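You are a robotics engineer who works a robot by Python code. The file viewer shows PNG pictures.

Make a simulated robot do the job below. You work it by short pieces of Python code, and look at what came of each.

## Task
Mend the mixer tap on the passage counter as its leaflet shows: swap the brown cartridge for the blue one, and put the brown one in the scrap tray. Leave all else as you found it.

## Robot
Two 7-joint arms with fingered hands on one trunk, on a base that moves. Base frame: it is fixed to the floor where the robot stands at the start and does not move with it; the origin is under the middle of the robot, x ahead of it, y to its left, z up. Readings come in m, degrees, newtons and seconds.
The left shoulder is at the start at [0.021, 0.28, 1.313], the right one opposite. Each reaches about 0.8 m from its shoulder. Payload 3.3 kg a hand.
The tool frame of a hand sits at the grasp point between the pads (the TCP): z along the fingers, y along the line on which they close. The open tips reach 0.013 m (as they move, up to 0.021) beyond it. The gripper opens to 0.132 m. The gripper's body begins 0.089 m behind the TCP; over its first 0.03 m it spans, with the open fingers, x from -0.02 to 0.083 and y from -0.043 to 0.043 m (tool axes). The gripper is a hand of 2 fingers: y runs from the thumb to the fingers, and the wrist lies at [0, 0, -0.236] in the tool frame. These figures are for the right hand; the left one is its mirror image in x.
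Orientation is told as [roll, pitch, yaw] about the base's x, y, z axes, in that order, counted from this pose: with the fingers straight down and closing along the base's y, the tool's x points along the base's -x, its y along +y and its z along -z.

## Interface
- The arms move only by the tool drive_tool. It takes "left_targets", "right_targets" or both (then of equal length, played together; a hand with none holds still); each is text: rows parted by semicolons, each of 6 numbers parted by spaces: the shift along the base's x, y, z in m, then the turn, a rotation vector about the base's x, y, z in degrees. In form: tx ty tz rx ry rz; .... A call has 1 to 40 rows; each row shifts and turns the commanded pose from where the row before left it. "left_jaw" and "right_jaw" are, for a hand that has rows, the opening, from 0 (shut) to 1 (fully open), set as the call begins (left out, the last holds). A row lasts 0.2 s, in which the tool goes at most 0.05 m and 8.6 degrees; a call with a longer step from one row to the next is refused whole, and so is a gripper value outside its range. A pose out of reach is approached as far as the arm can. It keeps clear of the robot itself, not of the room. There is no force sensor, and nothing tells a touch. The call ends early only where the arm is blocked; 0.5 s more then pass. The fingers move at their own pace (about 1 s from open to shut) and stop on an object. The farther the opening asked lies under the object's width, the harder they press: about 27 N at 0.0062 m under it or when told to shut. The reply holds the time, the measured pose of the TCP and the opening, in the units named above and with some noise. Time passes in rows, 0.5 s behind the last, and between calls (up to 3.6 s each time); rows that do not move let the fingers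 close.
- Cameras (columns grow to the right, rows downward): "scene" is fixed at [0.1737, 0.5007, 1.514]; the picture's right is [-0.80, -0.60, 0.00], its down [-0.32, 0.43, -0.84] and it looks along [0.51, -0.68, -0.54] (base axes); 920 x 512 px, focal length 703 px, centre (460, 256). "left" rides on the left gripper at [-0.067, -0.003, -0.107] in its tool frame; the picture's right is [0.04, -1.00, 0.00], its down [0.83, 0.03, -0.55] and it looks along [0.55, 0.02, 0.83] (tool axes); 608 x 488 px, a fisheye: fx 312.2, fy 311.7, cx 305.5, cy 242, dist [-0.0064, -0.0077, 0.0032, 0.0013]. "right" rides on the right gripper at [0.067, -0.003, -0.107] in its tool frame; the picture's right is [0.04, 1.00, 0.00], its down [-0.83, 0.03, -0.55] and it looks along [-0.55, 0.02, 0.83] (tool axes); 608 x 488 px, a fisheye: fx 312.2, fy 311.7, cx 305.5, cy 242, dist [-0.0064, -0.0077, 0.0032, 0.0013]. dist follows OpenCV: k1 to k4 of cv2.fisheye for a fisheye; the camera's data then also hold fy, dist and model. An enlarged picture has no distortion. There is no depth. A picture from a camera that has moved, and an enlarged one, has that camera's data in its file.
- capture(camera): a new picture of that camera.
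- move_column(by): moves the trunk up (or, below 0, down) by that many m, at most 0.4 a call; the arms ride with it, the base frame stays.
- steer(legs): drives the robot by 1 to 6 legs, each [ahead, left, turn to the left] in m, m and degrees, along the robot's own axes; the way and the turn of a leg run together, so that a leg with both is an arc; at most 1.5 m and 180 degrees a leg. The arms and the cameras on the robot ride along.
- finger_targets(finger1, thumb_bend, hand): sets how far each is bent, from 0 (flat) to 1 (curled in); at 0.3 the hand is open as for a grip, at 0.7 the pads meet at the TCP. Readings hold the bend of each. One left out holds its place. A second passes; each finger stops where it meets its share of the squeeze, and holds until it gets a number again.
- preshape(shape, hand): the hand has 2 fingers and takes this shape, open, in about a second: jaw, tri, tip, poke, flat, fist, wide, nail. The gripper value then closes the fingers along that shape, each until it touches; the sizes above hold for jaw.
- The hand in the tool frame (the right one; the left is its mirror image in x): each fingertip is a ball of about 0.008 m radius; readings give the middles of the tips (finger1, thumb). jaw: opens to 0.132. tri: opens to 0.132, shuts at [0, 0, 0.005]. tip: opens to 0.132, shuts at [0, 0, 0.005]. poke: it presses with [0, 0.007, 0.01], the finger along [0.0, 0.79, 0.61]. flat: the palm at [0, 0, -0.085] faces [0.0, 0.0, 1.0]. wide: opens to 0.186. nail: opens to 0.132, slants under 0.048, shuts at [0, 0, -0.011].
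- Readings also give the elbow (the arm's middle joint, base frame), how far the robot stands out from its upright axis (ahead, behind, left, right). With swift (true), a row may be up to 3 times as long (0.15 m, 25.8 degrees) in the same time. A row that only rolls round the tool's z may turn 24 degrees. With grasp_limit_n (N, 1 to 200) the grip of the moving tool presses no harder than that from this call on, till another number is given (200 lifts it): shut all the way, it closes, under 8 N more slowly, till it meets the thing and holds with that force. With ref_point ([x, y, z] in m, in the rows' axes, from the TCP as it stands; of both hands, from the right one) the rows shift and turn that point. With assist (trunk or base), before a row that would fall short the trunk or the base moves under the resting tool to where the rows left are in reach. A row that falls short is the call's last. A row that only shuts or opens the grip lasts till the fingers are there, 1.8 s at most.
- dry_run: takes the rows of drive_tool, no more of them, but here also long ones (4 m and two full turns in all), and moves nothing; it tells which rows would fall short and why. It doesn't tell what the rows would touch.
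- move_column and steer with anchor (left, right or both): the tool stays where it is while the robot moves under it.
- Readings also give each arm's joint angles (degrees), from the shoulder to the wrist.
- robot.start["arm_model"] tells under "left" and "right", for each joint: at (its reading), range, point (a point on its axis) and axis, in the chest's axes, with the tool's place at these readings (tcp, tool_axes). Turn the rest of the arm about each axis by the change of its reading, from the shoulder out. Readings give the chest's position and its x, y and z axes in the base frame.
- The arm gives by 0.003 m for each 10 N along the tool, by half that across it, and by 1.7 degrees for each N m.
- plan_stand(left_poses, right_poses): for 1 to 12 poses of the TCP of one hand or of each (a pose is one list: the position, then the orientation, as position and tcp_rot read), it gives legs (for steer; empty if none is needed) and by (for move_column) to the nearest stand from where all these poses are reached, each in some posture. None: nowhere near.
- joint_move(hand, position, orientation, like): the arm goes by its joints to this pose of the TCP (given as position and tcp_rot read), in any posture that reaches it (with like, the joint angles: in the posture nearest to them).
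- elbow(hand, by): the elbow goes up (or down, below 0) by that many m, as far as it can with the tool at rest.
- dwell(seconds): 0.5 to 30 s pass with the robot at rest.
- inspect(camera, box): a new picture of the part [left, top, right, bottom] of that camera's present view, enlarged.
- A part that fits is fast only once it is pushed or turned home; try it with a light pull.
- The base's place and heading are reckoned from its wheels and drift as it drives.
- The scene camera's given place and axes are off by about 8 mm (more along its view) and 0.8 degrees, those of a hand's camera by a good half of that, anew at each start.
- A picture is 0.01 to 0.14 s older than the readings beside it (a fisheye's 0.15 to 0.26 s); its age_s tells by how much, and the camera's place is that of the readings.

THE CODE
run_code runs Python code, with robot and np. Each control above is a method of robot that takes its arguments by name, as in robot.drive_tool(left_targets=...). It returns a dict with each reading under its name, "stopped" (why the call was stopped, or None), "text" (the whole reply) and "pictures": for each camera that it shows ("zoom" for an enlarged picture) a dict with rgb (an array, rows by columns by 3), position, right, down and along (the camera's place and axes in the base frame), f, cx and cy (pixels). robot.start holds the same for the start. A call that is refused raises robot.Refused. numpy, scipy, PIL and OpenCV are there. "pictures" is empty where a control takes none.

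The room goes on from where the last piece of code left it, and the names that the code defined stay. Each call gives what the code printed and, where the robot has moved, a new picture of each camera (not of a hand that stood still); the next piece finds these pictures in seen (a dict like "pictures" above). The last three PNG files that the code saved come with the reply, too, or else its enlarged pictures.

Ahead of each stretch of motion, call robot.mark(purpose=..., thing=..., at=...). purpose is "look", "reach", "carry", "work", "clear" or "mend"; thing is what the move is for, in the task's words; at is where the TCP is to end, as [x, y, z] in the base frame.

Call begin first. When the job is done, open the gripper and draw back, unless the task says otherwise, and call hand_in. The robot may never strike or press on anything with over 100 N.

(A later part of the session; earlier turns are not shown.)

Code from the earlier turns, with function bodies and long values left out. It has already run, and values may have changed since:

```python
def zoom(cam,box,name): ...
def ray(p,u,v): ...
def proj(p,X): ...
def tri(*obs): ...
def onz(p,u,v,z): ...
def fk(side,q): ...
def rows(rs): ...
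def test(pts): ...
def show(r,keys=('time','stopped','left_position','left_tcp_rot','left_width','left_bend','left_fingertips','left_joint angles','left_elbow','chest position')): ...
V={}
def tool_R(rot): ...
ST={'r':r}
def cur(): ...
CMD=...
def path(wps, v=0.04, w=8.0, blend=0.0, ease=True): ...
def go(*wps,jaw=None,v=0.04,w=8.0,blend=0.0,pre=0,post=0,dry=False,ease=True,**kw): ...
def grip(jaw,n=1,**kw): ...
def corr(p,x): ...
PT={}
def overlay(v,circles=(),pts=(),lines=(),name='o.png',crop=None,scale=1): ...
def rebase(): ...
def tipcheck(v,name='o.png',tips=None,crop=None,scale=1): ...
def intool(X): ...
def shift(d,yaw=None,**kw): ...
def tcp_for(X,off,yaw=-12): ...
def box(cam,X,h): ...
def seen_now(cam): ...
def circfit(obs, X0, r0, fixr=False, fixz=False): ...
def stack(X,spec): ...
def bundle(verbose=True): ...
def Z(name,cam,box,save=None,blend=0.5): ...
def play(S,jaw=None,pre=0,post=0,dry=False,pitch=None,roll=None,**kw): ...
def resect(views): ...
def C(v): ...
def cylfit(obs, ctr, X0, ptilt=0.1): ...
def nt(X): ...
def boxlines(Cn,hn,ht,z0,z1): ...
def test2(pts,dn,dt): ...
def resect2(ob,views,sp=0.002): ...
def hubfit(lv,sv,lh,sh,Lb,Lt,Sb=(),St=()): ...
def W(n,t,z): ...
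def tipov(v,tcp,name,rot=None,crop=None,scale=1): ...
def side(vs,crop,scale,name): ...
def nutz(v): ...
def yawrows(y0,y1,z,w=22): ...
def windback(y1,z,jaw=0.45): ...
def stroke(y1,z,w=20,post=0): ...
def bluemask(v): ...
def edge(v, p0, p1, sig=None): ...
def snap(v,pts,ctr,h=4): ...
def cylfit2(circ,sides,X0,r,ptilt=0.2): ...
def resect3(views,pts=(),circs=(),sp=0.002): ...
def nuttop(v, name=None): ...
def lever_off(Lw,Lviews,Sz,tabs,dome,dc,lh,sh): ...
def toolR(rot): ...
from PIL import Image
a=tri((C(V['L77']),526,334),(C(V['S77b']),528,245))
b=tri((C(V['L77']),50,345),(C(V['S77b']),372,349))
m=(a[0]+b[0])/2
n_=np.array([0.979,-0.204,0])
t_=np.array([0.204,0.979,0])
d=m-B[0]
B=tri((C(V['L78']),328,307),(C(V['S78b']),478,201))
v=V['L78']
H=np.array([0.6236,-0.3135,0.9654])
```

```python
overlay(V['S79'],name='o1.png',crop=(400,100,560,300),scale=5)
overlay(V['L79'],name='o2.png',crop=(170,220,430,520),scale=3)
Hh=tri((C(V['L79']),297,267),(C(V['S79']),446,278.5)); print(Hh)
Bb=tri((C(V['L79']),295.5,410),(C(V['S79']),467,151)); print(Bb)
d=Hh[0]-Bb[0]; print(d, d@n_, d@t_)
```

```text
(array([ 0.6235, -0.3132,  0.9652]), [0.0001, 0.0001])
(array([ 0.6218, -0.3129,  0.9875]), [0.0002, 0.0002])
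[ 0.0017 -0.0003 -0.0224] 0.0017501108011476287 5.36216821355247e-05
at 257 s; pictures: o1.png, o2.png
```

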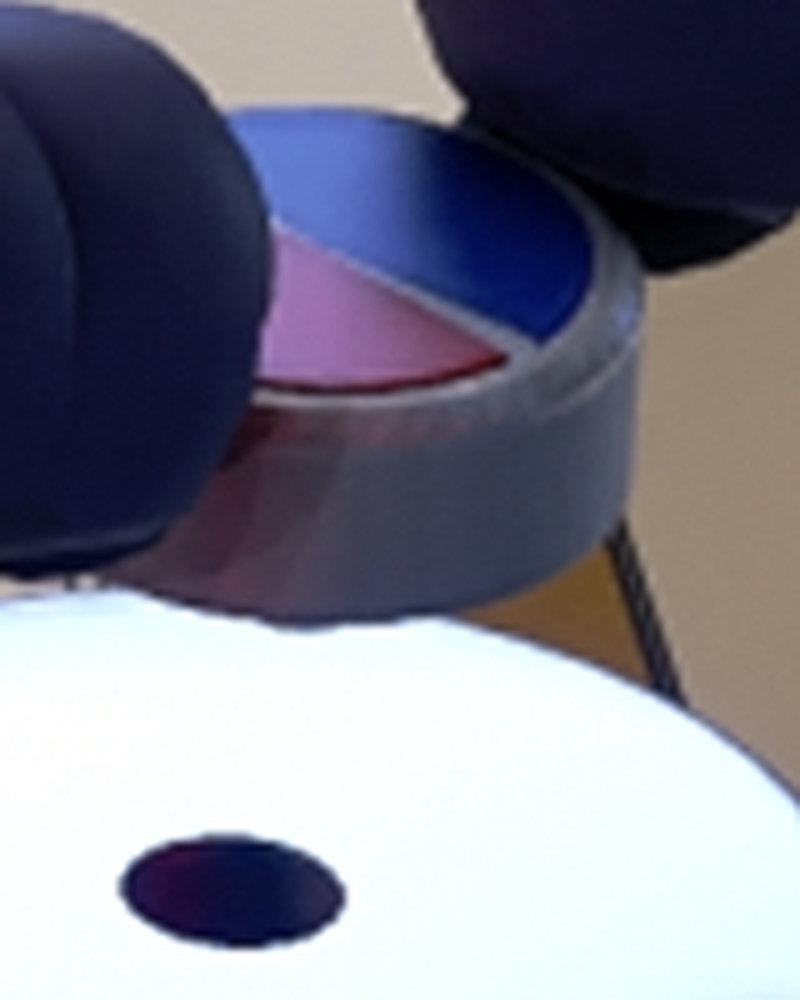

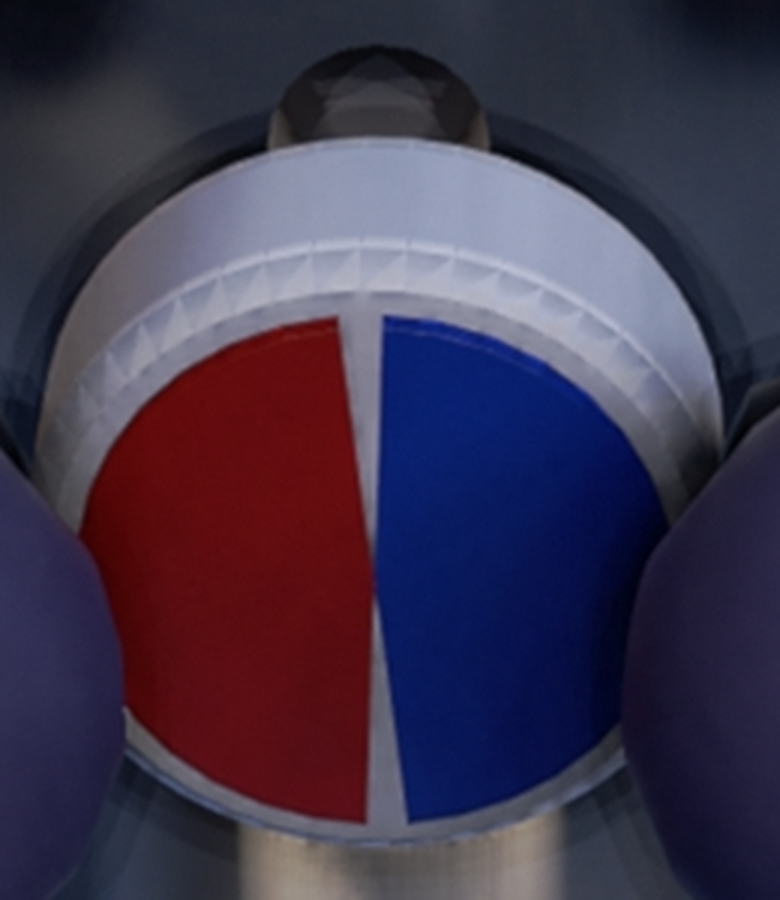

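```python
from scipy.optimize import least_squares
def raydir(v,u,w):
    c=C(v); d=np.array(c['along'])+np.array(c['right'])*(u-c['cx'])/c['f']+np.array(c['down'])*(w-c['cy'])/c['f']
    return np.array(c['position']),d
def fitdisc(obs,X0,r0,tilt=True):
    def res(q):
        X=q[:3]; N=np.array([q[4],q[5],1.0]) if tilt else np.array([0,0,1.0]); N/=np.linalg.norm(N)
        out=[]
        for v,pts in obs:
            for u,w in pts:
                o,d=raydir(v,u,w); s=((X-o)@N)/(d@N); out.append(1000*(np.linalg.norm(o+s*d-X)-q[3]))
        out+= [q[4]*0.01,q[5]*0.01]
        return out
    s=least_squares(res,[*X0,r0,0,0],x_scale=[1e-3]*4+[.05,.05]); return s.x,np.round(s.fun,2)
sp=[(400+x/5,100+y/5) for x,y in [(240,113),(320,107),(420,120),(520,165),(575,215),(592,255),(575,305),(540,338),(500,360),(420,383),(340,391),(270,387)]]
lp=[(170+x/3,220+y/3) for x,y in [(335,318),(250,340),(170,392),(110,465),(85,525),(390,318),(470,335),(560,380),(630,450),(665,515),(135,715),(200,775),(280,810),(365,823),(410,822),(490,803),(560,765),(618,712)]]
q,f=fitdisc([(V['S79'],sp),(V['L79'],lp)],Bb[0],0.0076); print(q,np.degrees(q[4:]),f)
q2,f=fitdisc([(V['S79'],sp),(V['L79'],lp)],Bb[0],0.0076,False); print(q2,f)
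hs=[(400+x/5,100+y/5) for x,y in [(120,885),(150,850),(230,833),(310,855),(346,897),(320,932),(245,948),(160,928)]]
hl=[(170+x/3,220+y/3) for x,y in [(270,140),(285,100),(325,58),(380,45),(435,60),(475,98),(490,140)]]
h,f=fitdisc([(V['S79'],hs),(V['L79'],hl)],Hh[0],0.0033,False); print(h,f)
for qq in (q,q2):
    d=h[:3]-qq[:3]; print(d,d@n_,d@t_)
print(np.array([q[4],q[5],0])@n_,np.array([q[4],q[5],0])@t_)
```

```text
[ 0.6219 -0.3127  0.9879  0.0079  0.0037  0.0372] [0.2098 2.1331] [ 0.02  0.12  0.08 -0.24 -0.21 -0.09 -0.1  -0.08 -0.05  0.    0.1   0.14  0.09 -0.01 -0.2  -0.23 -0.14  0.09  0.04  0.03  0.06  0.17  0.    0.14
  0.13  0.1   0.1   0.03 -0.05 -0.03  0.    0.  ]
[ 0.6219 -0.3127  0.9879  0.008   0.      0.    ] [ 0.19  0.42  0.44 -0.01 -0.17 -0.17 -0.23 -0.16 -0.02  0.21  0.45  0.56  0.01 -0.05 -0.2  -0.25 -0.19 -0.03 -0.12 -0.16 -0.12  0.03 -0.19 -0.06
 -0.04 -0.02  0.01 -0.01 -0.07 -0.05  0.    0.  ]
[ 0.6234 -0.3132  0.9652  0.0033  0.      0.    ] [ 0.14  0.02  0.07 -0.12 -0.05 -0.01  0.04  0.01  0.02 -0.13 -0.06 -0.05 -0.05  0.01  0.14  0.    0.  ]
[ 0.0015 -0.0005 -0.0227] 0.0016143364320366624 -0.00020894848708668406
[ 0.0015 -0.0005 -0.0227] 0.0016096790154802008 -0.0001868866694997191
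-0.0040106784523743725 0.03719448991302638
at 257 s; pictures: none, as the robot has not moved
```

```python
shift(W(1.6,0,-9.0),v=0.006,post=2)
Z('L80','left',box('left',H+np.array([0,0,0.008]),60))
Z('S80','scene',[524,208,574,258])
overlay(V['S80'],name='o1.png',crop=(380,150,540,330),scale=5)
overlay(V['L80'],name='o2.png',crop=(60,80,540,520),scale=2)
```

```text
{'time': 257.6, 'stopped': None, 'left_position': [0.6254, -0.3128, 0.9733], 'left_tcp_rot': [0.4, 0.3, -11.8], 'left_width': 0.0104, 'left_fingertips': [[0.0003, 0.0127, -0.0103], [0.0002, -0.0159, -0.0117]], 'left_joint angles': [105.0, 45.0, -121.6, 105.2, -67.3, 4.5, -121.6]}
cmd [ 0.6248 -0.3123  0.973 ] -12.0 err [ 0.0006 -0.0005  0.0003]
at 258 s; pictures: scene, left, S80.png, o1.png, o2.png
```

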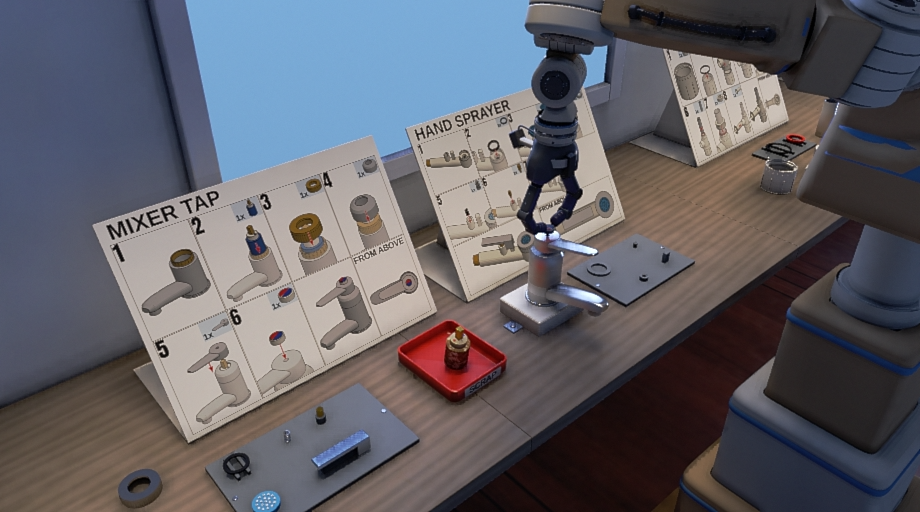

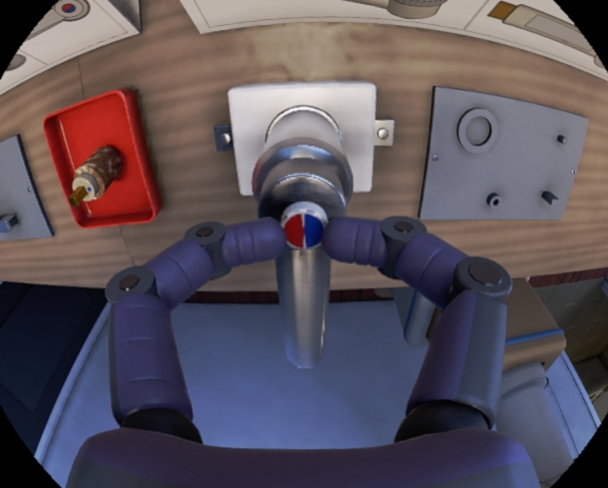

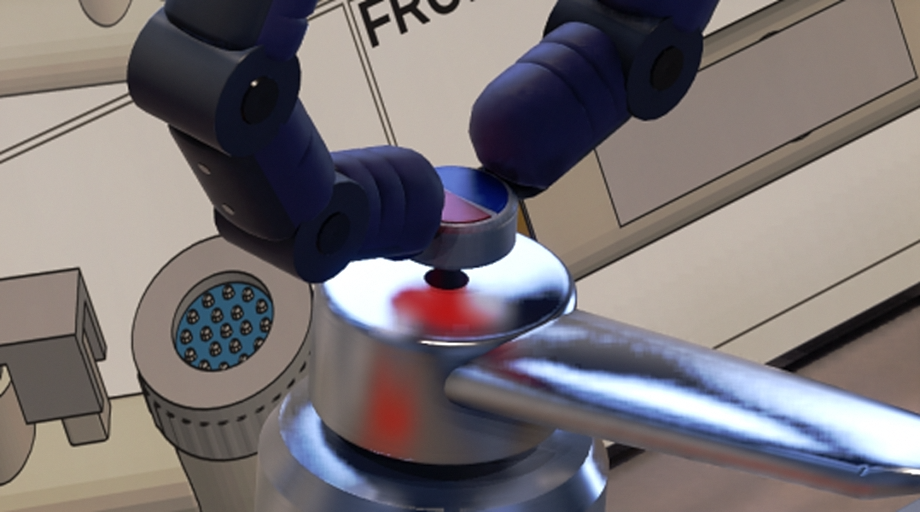

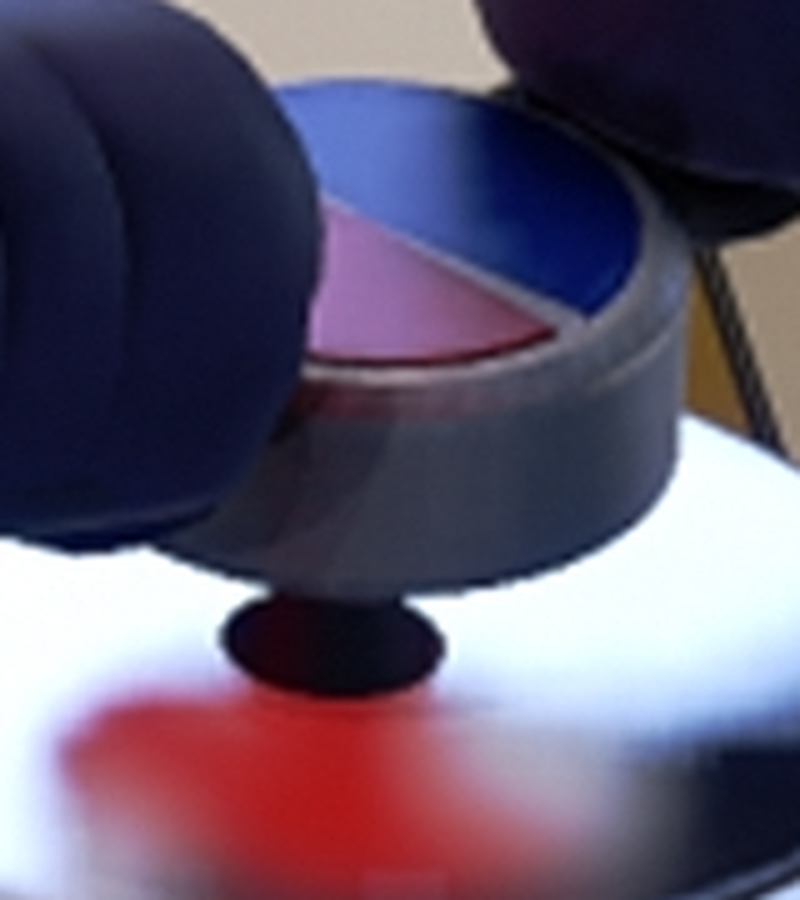

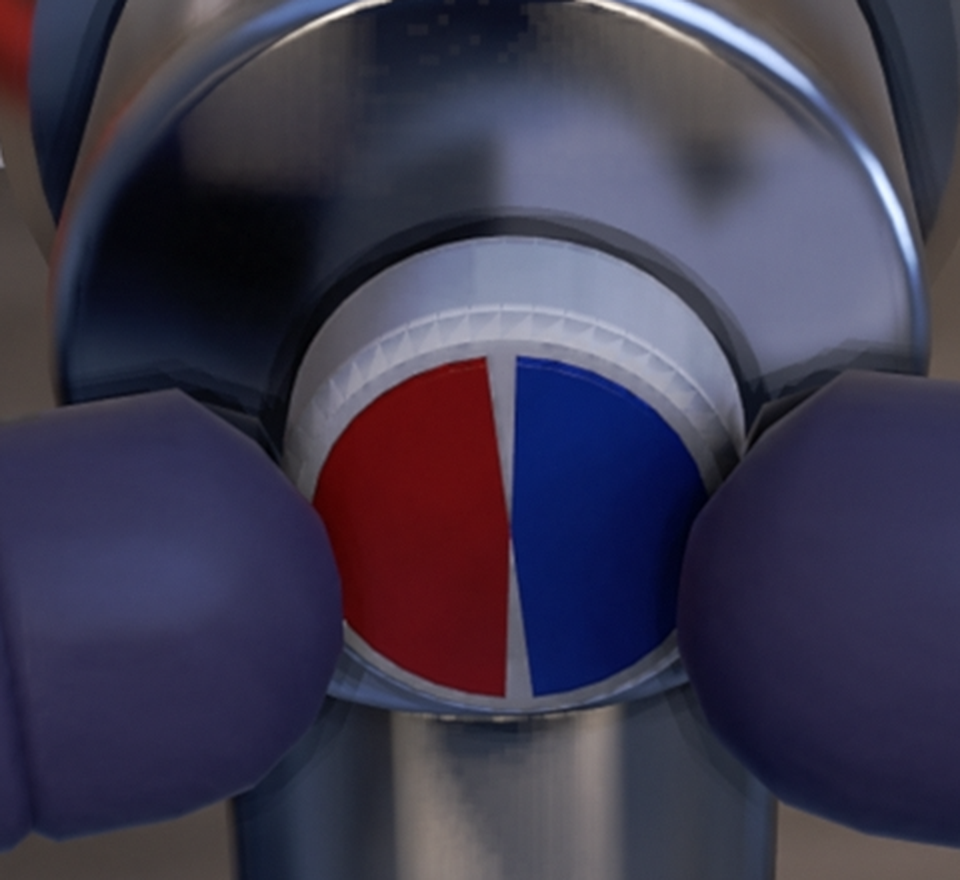

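```python
sp2=[(380+x/5,150+y/5) for x,y in [(288,87),(368,80),(468,93),(568,138),(623,188),(640,228),(623,278),(588,315),(550,334),(468,357),(388,365),(318,361)]]
lp2=[(60+x/2,80+y/2) for x,y in [(485,357),(430,371),(375,405),(335,455),(315,497),(517,357),(572,369),(632,399),(680,447),(703,490),(347,622),(392,662),(445,687),(503,696),(535,696),(587,683),(635,657),(673,622)]]
qb,f=fitdisc([(V['S80'],sp2),(V['L80'],lp2)],Bb[0]-[0,0,.009],0.0079); print(qb,f)
# hub silhouettes
import cv2
def prof(v,row,a,b): 
    return v['rgb'][row,a:b].mean(1).astype(int)
print(prof(V['L79'],250,82,100),prof(V['L79'],250,495,513))
print(prof(V['L80'],240,78,96),prof(V['L80'],240,516,534))
for k in('L79','L80'): print(k,proj(C(V[k]),h[:3]))
im=V['L80']['rgb'].copy()
ims=[]
for k in ('L79','L80'):
    im=np.ascontiguousarray(V[k]['rgb']).copy()
    for dz,rr in ((0,0.0175),(-0.0015,0.019)):
        for a in np.arange(0,360,4):
            u=proj(C(V[k]),h[:3]+[rr*np.cos(np.radians(a)),rr*np.sin(np.radians(a)),dz]); cv2.circle(im,(int(round(u[0])),int(round(u[1]))),1,(0,255,0) if dz==0 else (255,255,0),-1)
    ims.append(im)
Image.fromarray(np.hstack(ims)).save('o1.png')
```

```text
[ 0.6243 -0.314   0.9789  0.008  -0.0083  0.037 ] [-0.26  0.06  0.25  0.17  0.28  0.37  0.23  0.23  0.1  -0.07 -0.1  -0.15  0.2   0.13 -0.02 -0.13  0.03  0.16 -0.01 -0.14 -0.23 -0.19  0.07  0.05
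  0.04 -0.06 -0.06 -0.22 -0.35 -0.38 -0.    0.  ]
[71 71 73 72 73 69 65 63 62 61 60 58 57 54 50 46 44 43] [60 64 69 75 80 83 84 82 76 74 74 77 78 77 76 76 77 77]
[66 66 66 67 67 65 63 63 62 59 57 56 54 52 51 43 39 35] [73 76 81 86 86 84 80 77 73 75 76 78 77 78 77 78 77 79]
L79 [296.0113 267.1453]
L80 [310.7876 274.5802]
at 258 s; pictures: o1.png
```

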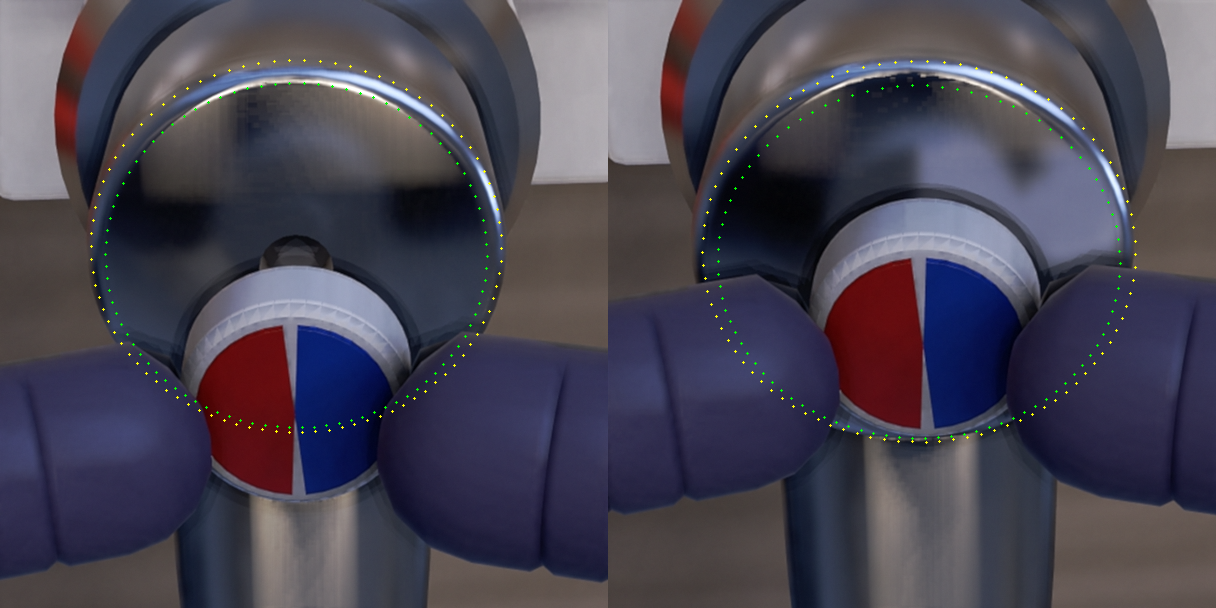

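```python
import copy
v=dict(V['L80']); v['cx']=v['cx']-5.0; v['cy']=v['cy']-9.5; V['L80c']=v
print(proj(C(V['L80c']),h[:3]))
for tl in (True,False):
    qb,f=fitdisc([(V['S80'],sp2),(V['L80c'],lp2)],Bb[0]-[0,0,.009],0.0079,tl); print(qb,f)
    d=h[:3]-qb[:3]; print(d,d@n_,d@t_)
```

```text
[305.7876 265.0802]
[ 0.6237 -0.314   0.9791  0.0079  0.0056  0.0392] [ 0.03  0.15  0.07 -0.27 -0.23 -0.12 -0.14  0.   -0.03 -0.02  0.08  0.14  0.14  0.   -0.19 -0.31 -0.14  0.13  0.04  0.01  0.03  0.12  0.01  0.07
  0.14  0.1   0.15  0.06 -0.03 -0.02  0.    0.  ]
[-0.0002  0.0008 -0.0139] -0.00038905290196022924 0.0007130950293831424
[ 0.6237 -0.314   0.9791  0.008   0.      0.    ] [ 0.18  0.44  0.43 -0.02 -0.18 -0.19 -0.27 -0.08 -0.02  0.18  0.44  0.57  0.05 -0.03 -0.19 -0.32 -0.19  0.02 -0.12 -0.18 -0.16 -0.02 -0.18 -0.13
 -0.04 -0.01  0.06  0.02 -0.03 -0.03  0.    0.  ]
[-0.0002  0.0008 -0.0139] -0.0003939293555141685 0.0007344597096488848
at 258 s; pictures: none, as the robot has not moved
```

```python
robot.mark(purpose='work',thing='button',at=[0.6246,-0.3115,0.9645])
p0=CMD['p'].copy()
p1=p0+W(-0.3,0.8,-1.0); p2=p0+W(-0.3,0.8,-5.8)
go((*p1,-12),(*p2,-12),v=0.002,post=2)
Z('L81','left',box('left',H+np.array([0,0,0.004]),60))
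Z('S81','scene',[524,208,574,258])
overlay(V['S81'],name='o1.png',crop=(380,150,540,330),scale=5)
```

```text
{'time': 259.1, 'stopped': None, 'left_position': [0.6253, -0.3124, 0.9684], 'left_tcp_rot': [0.3, 0.3, -11.9], 'left_width': 0.0105, 'left_fingertips': [[0.0003, 0.0127, -0.0103], [0.0002, -0.0159, -0.0117]], 'left_joint angles': [104.2, 44.9, -121.8, 104.3, -66.7, 4.0, -122.2]}
cmd [ 0.6246 -0.3115  0.9672] -12.0 err [ 0.0007 -0.0009  0.0012]
at 259 s; pictures: scene, left, L81.png, S81.png, o1.png
```

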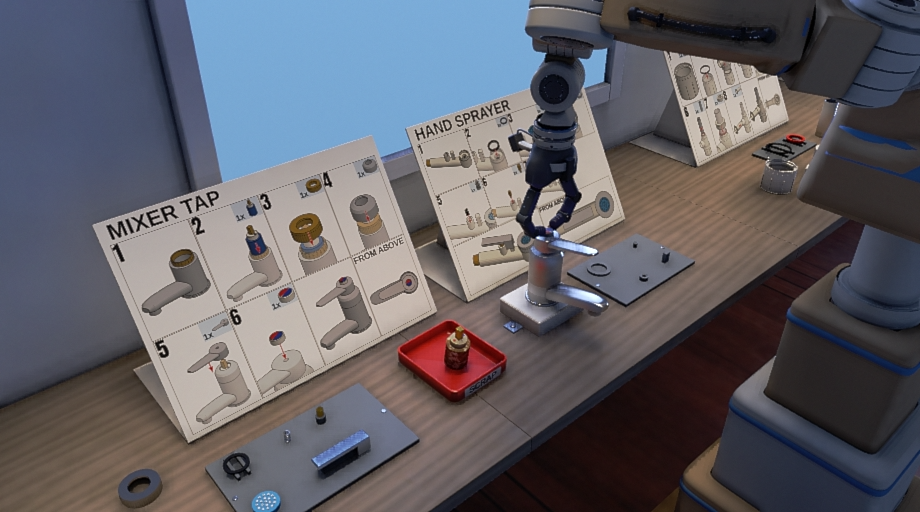

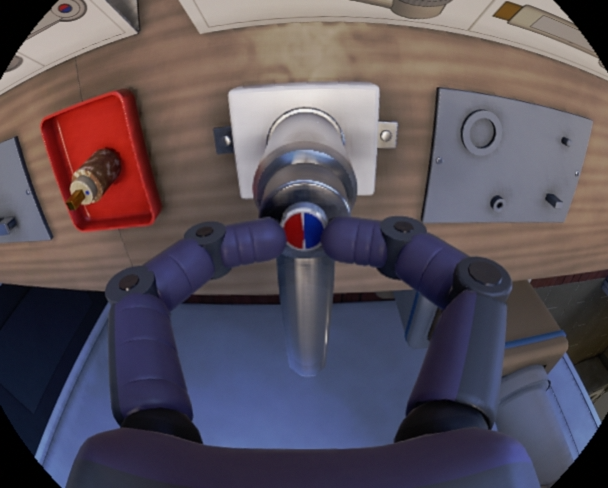

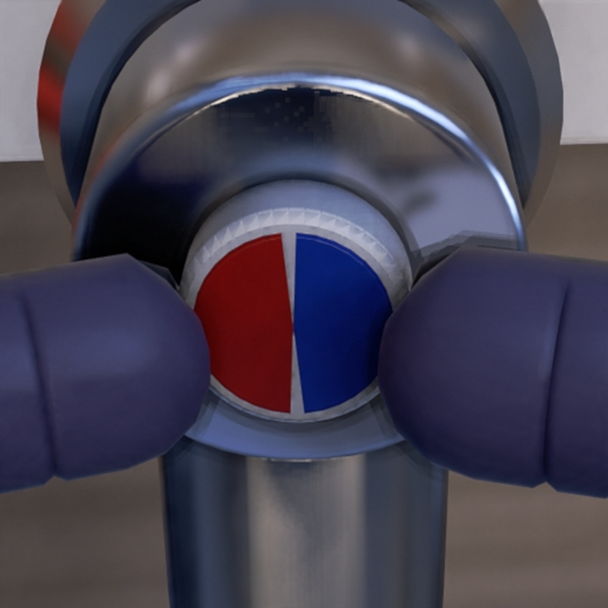

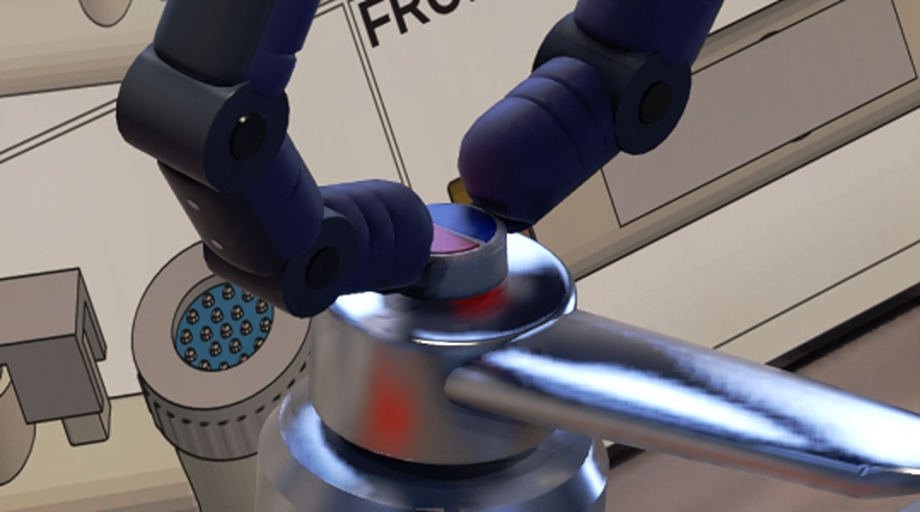

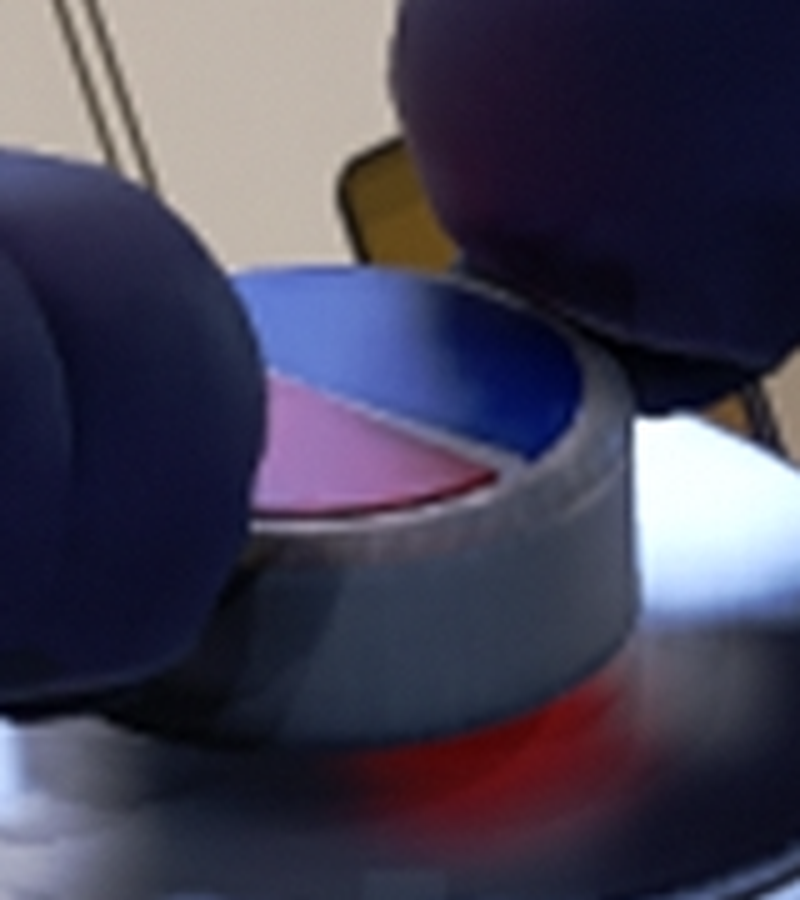

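```python
def hubov(k,name='o2.png'):
    im=np.ascontiguousarray(V[k]['rgb']).copy()
    for dz,rr in ((0,0.0175),(-0.0015,0.019)):
        for a in np.arange(0,360,4):
            u=proj(C(V[k]),h[:3]+[rr*np.cos(np.radians(a)),rr*np.sin(np.radians(a)),dz]); cv2.circle(im,(int(round(u[0])),int(round(u[1]))),1,(0,255,0) if dz==0 else (255,255,0),-1)
    Image.fromarray(im).resize((1216,1216),Image.LANCZOS).save(name)
hubov('L81')
print(proj(C(V['L81']),h[:3]))
```

```text
[299.3495 284.9   ]
at 259 s; pictures: o2.png
```

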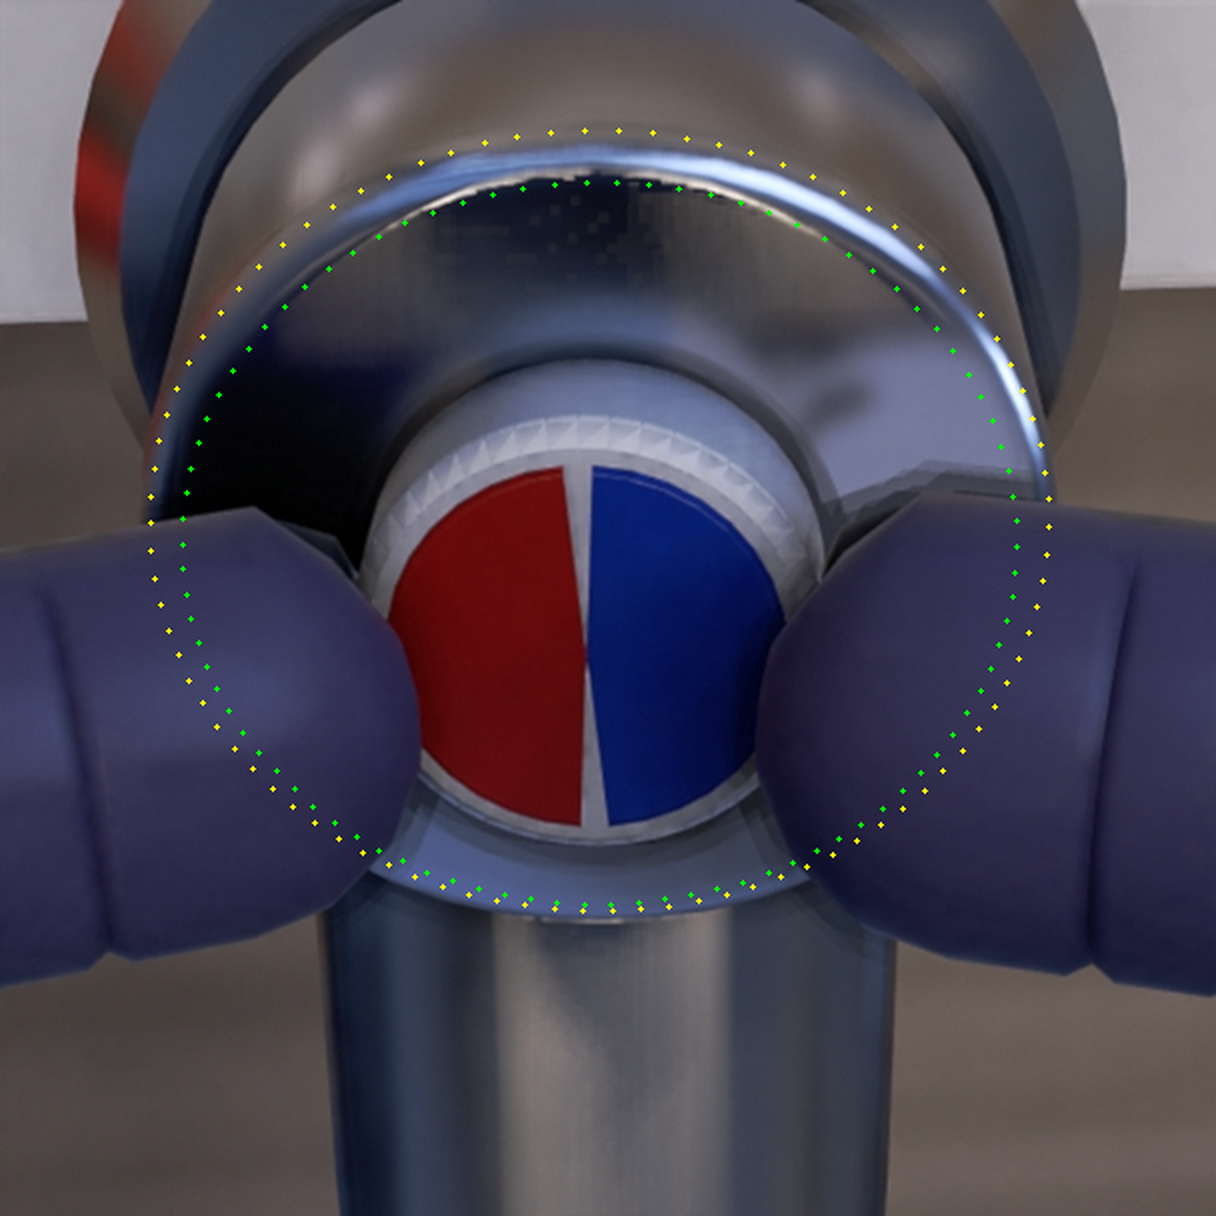

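```python
sp3=[(380+x/5,150+y/5) for x,y in [(240,273),(330,266),(420,275),(510,305),(565,345),(582,385),(565,432),(528,462),(495,478),(420,505),(340,517),(262,517)]]
lp3=[(x/2,y/2) for x,y in [(562,467),(500,482),(445,520),(405,575),(390,615),(595,467),(660,480),(720,518),(765,575),(783,615),(424,762),(470,797),(525,818),(580,826),(610,826),(665,812),(715,786),(754,753)]]
v=dict(V['L81']); v['cy']+=1.0; V['L81c']=v
qb,f=fitdisc([(V['S81'],sp3),(V['L81c'],lp3)],Bb[0]-[0,0,.014],0.0079,True); print(qb,f)
d=h[:3]-qb[:3]; print(d,d@n_,d@t_); N=np.array([qb[4],qb[5],0]); print(np.degrees(N@n_),np.degrees(N@t_))
```

```text
[ 0.6247 -0.3129  0.9735  0.008   0.0961  0.0073] [ 0.03  0.07 -0.   -0.14 -0.11 -0.07 -0.02 -0.06 -0.12  0.03  0.08  0.07  0.07  0.05 -0.13 -0.22 -0.16  0.06  0.1  -0.02 -0.05  0.07  0.24  0.13
 -0.01 -0.04  0.   -0.05  0.01  0.18  0.    0.  ]
[-0.0013 -0.0003 -0.0083] -0.0011667778954297906 -0.0005601403850241211
5.30645606631436 1.5333037721258322
at 259 s; pictures: none, as the robot has not moved
```

```python
p0=CMD['p'].copy()
p1=p0+W(-1.0,-0.4,-0.5); p2=p0+W(-1.0,-0.4,-3.3)
go((*p1,-12),(*p2,-12),v=0.0015,post=2)
Z('L82','left',box('left',H+np.array([0,0,0.004]),60))
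Z('S82','scene',[524,208,574,258])
overlay(V['S82'],name='o1.png',crop=(380,150,540,330),scale=5)
hubov('L82')
```

```text
{'time': 260.6, 'stopped': None, 'left_position': [0.6234, -0.3124, 0.9661], 'left_tcp_rot': [0.4, -0.1, -11.7], 'left_width': 0.0114, 'left_fingertips': [[0.0003, 0.0127, -0.0103], [0.0002, -0.0159, -0.0117]], 'left_joint angles': [103.9, 45.0, -121.8, 104.6, -66.5, 3.6, -122.1]}
cmd [ 0.6236 -0.3117  0.9639] -12.0 err [-0.0002 -0.0007  0.0022]
at 261 s; pictures: scene, S82.png, o1.png, o2.png
```

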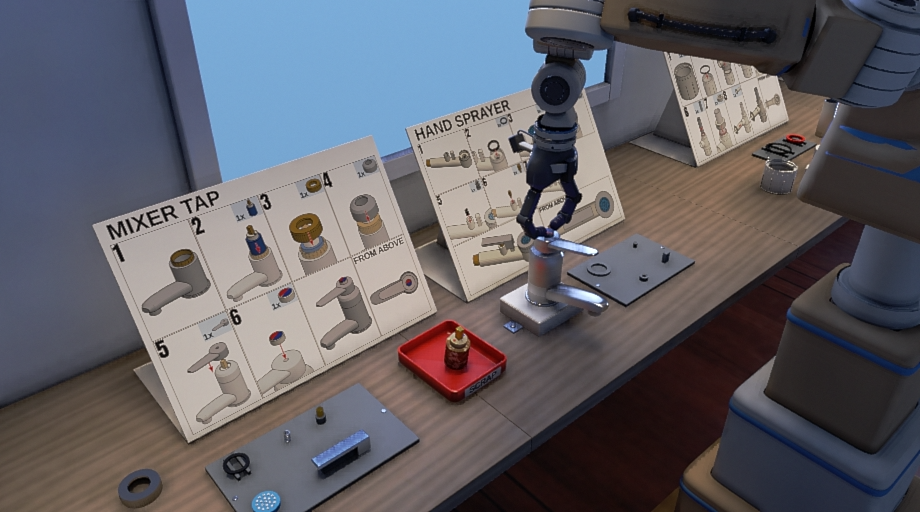

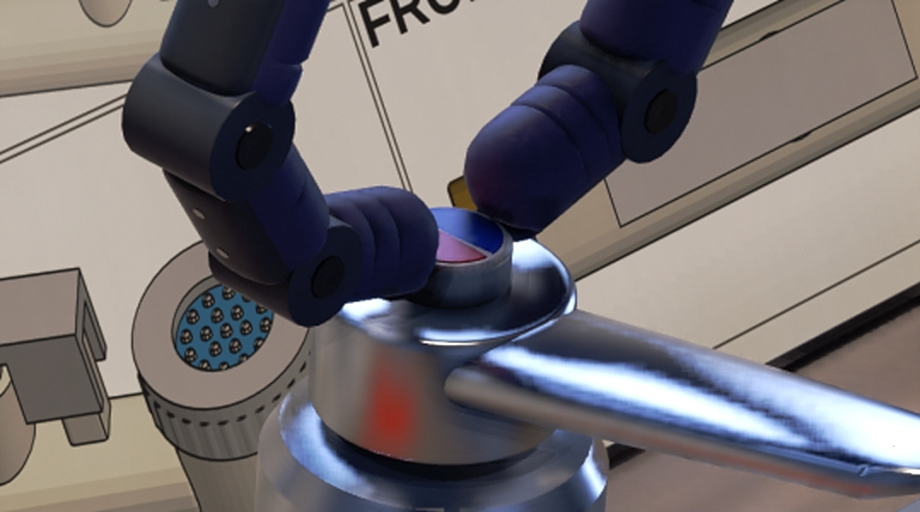

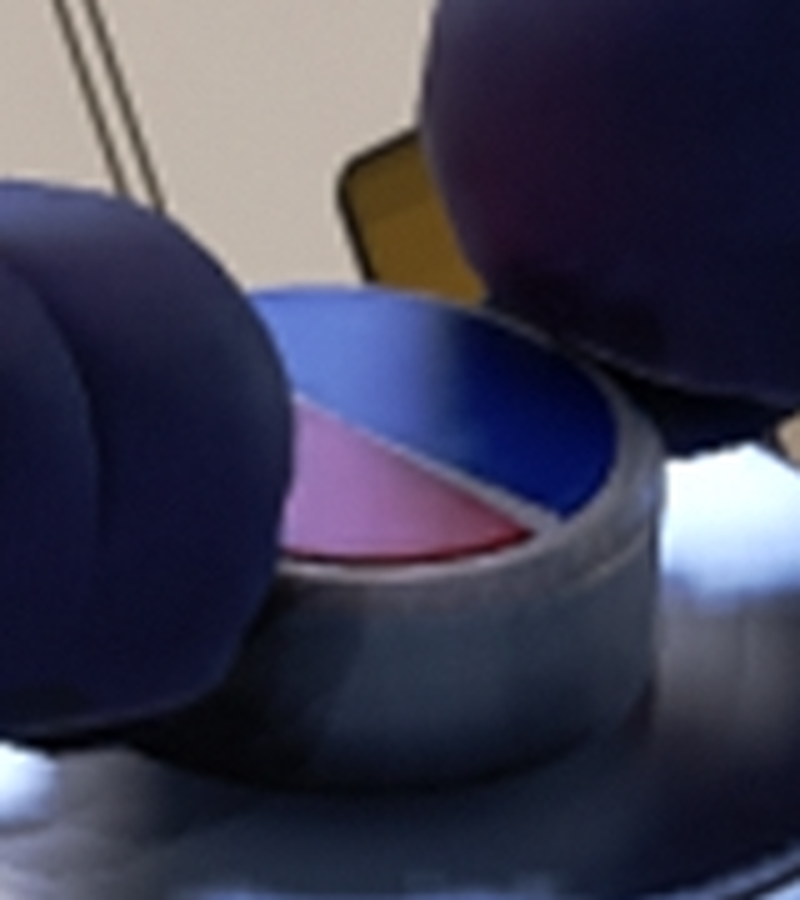

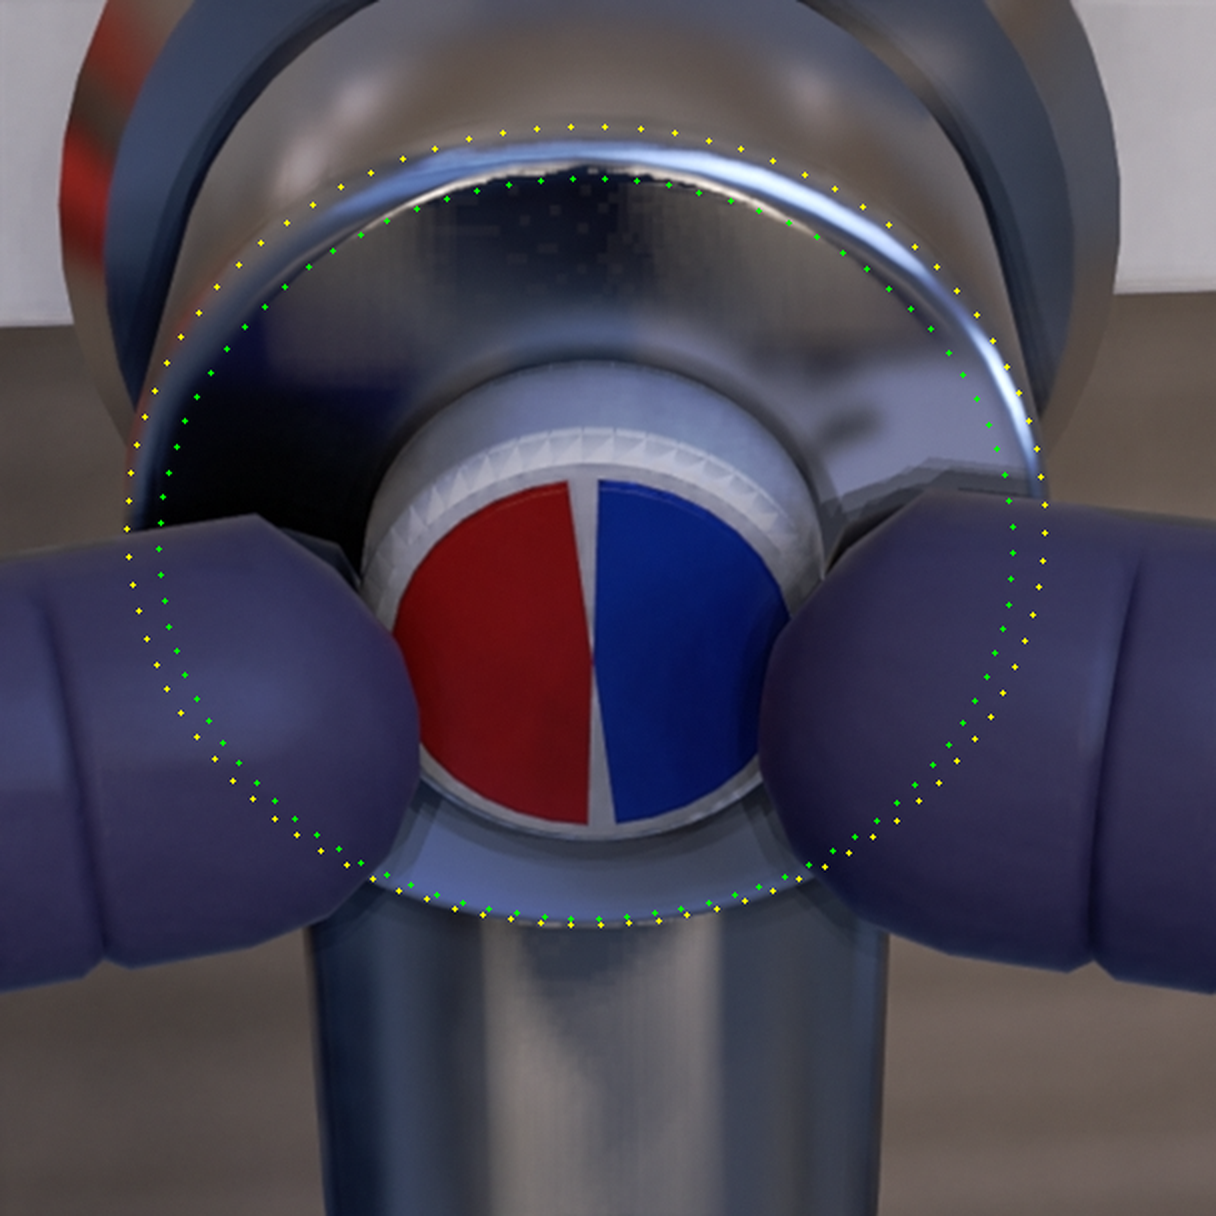

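```python
sp4=[(380+x/5,150+y/5) for x,y in [(255,293),(340,287),(440,300),(535,338),(595,385),(616,432),(600,482),(562,516),(528,535),(450,556),(370,563),(290,558)]]
lp4=[(x/2,y/2) for x,y in [(567,481),(505,495),(450,531),(412,582),(396,625),(600,480),(665,492),(725,528),(770,580),(790,618),(424,756),(475,795),(530,817),(587,825),(616,824),(670,810),(720,785),(760,752)]]
qb,f=fitdisc([(V['S82'],sp4),(V['L82'],lp4)],Bb[0]-[0,0,.014],0.0079,True); print(qb,f)
d=h[:3]-qb[:3]; print(d,d@n_,d@t_); N=np.array([qb[4],qb[5],0]); print(np.degrees(N@n_),np.degrees(N@t_))
Z('S82b','scene',[520,215,640,300])
Z('S82c','scene',[480,180,630,265])
side(['zB','S82b'],(190,50,340,170),4,'cmp.png')
side(['S6','S82c'],(350,270,500,390),4,'cmp2.png')
```

```text
[ 0.6238 -0.3135  0.9724  0.0079  0.0024  0.0144] [-0.01  0.07  0.05 -0.1  -0.04  0.   -0.02 -0.04  0.02 -0.02  0.01  0.08  0.07  0.09 -0.06 -0.2  -0.19  0.08  0.08 -0.07 -0.1   0.06  0.19  0.07
  0.02  0.    0.01 -0.08 -0.05  0.09  0.    0.  ]
[-0.0004  0.0003 -0.0072] -0.00041376196386704213 0.00021074882187816174
-0.032151646419798625 0.8335412091141914
at 261 s; pictures: S82c.png, cmp.png, cmp2.png
```

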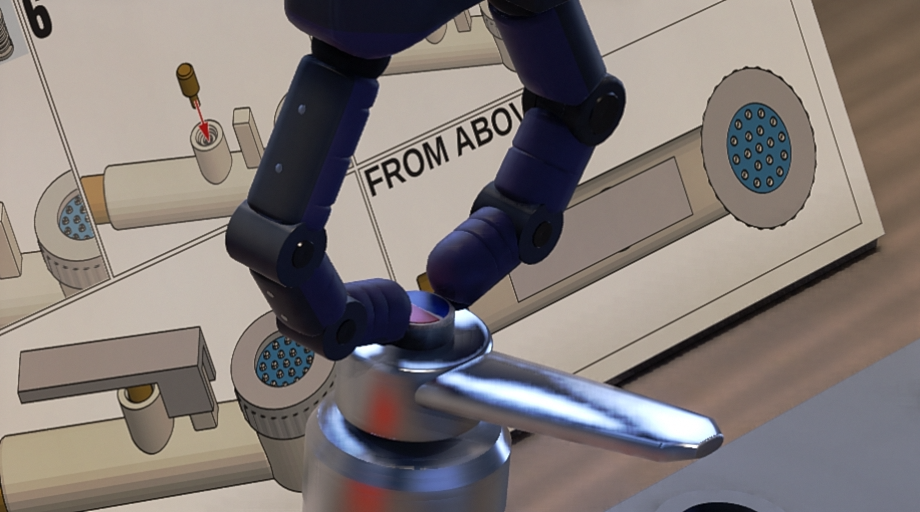

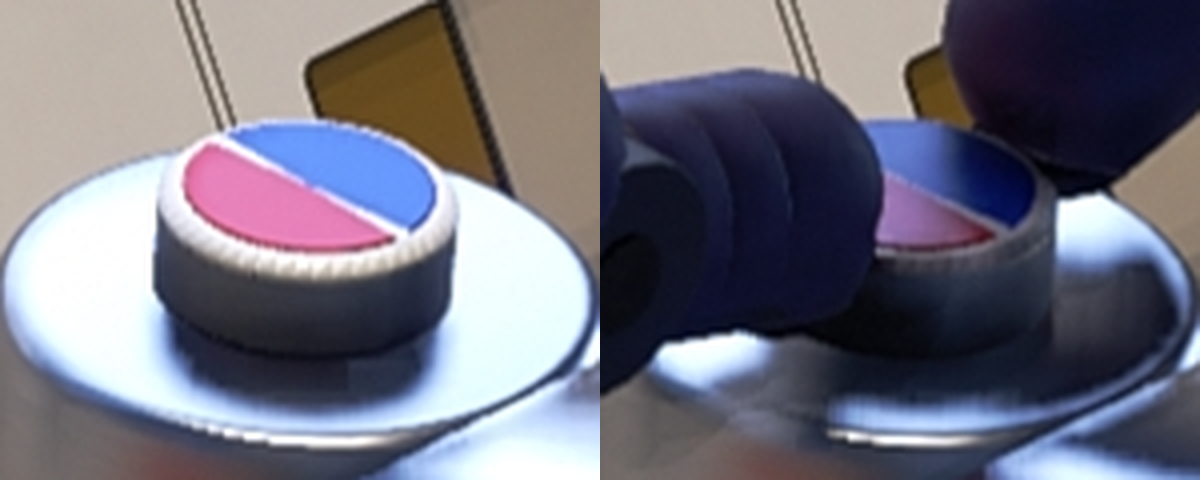

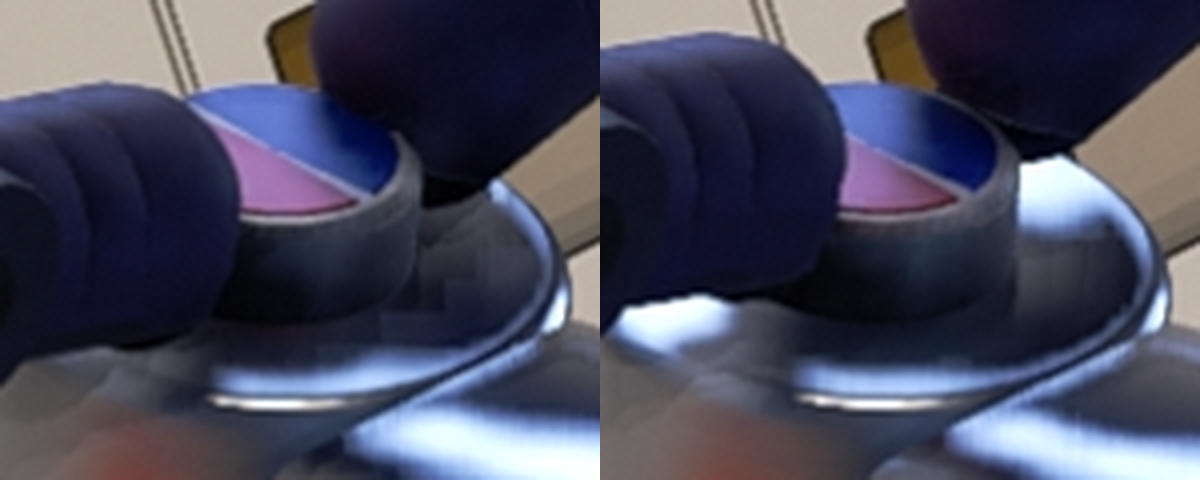

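```python
shift((0,0,0.0027),v=0.0015,post=2)
Z('S83','scene',[524,208,574,258])
Z('L83','left',box('left',H+np.array([0,0,0.004]),60))
side(['S82','S83'],(380,150,560,330),3.5,'cmp.png')
```

```text
{'time': 261.5, 'stopped': None, 'left_position': [0.6234, -0.3124, 0.9663], 'left_tcp_rot': [0.4, 0.0, -11.7], 'left_width': 0.0113, 'left_fingertips': [[0.0003, 0.0127, -0.0103], [0.0002, -0.0159, -0.0117]], 'left_joint angles': [104.0, 45.1, -121.8, 104.7, -66.6, 3.7, -122.0]}
cmd [ 0.6236 -0.3117  0.9666] -12.0 err [-0.0002 -0.0007 -0.0003]
at 262 s; pictures: scene, S83.png, L83.png, cmp.png
```

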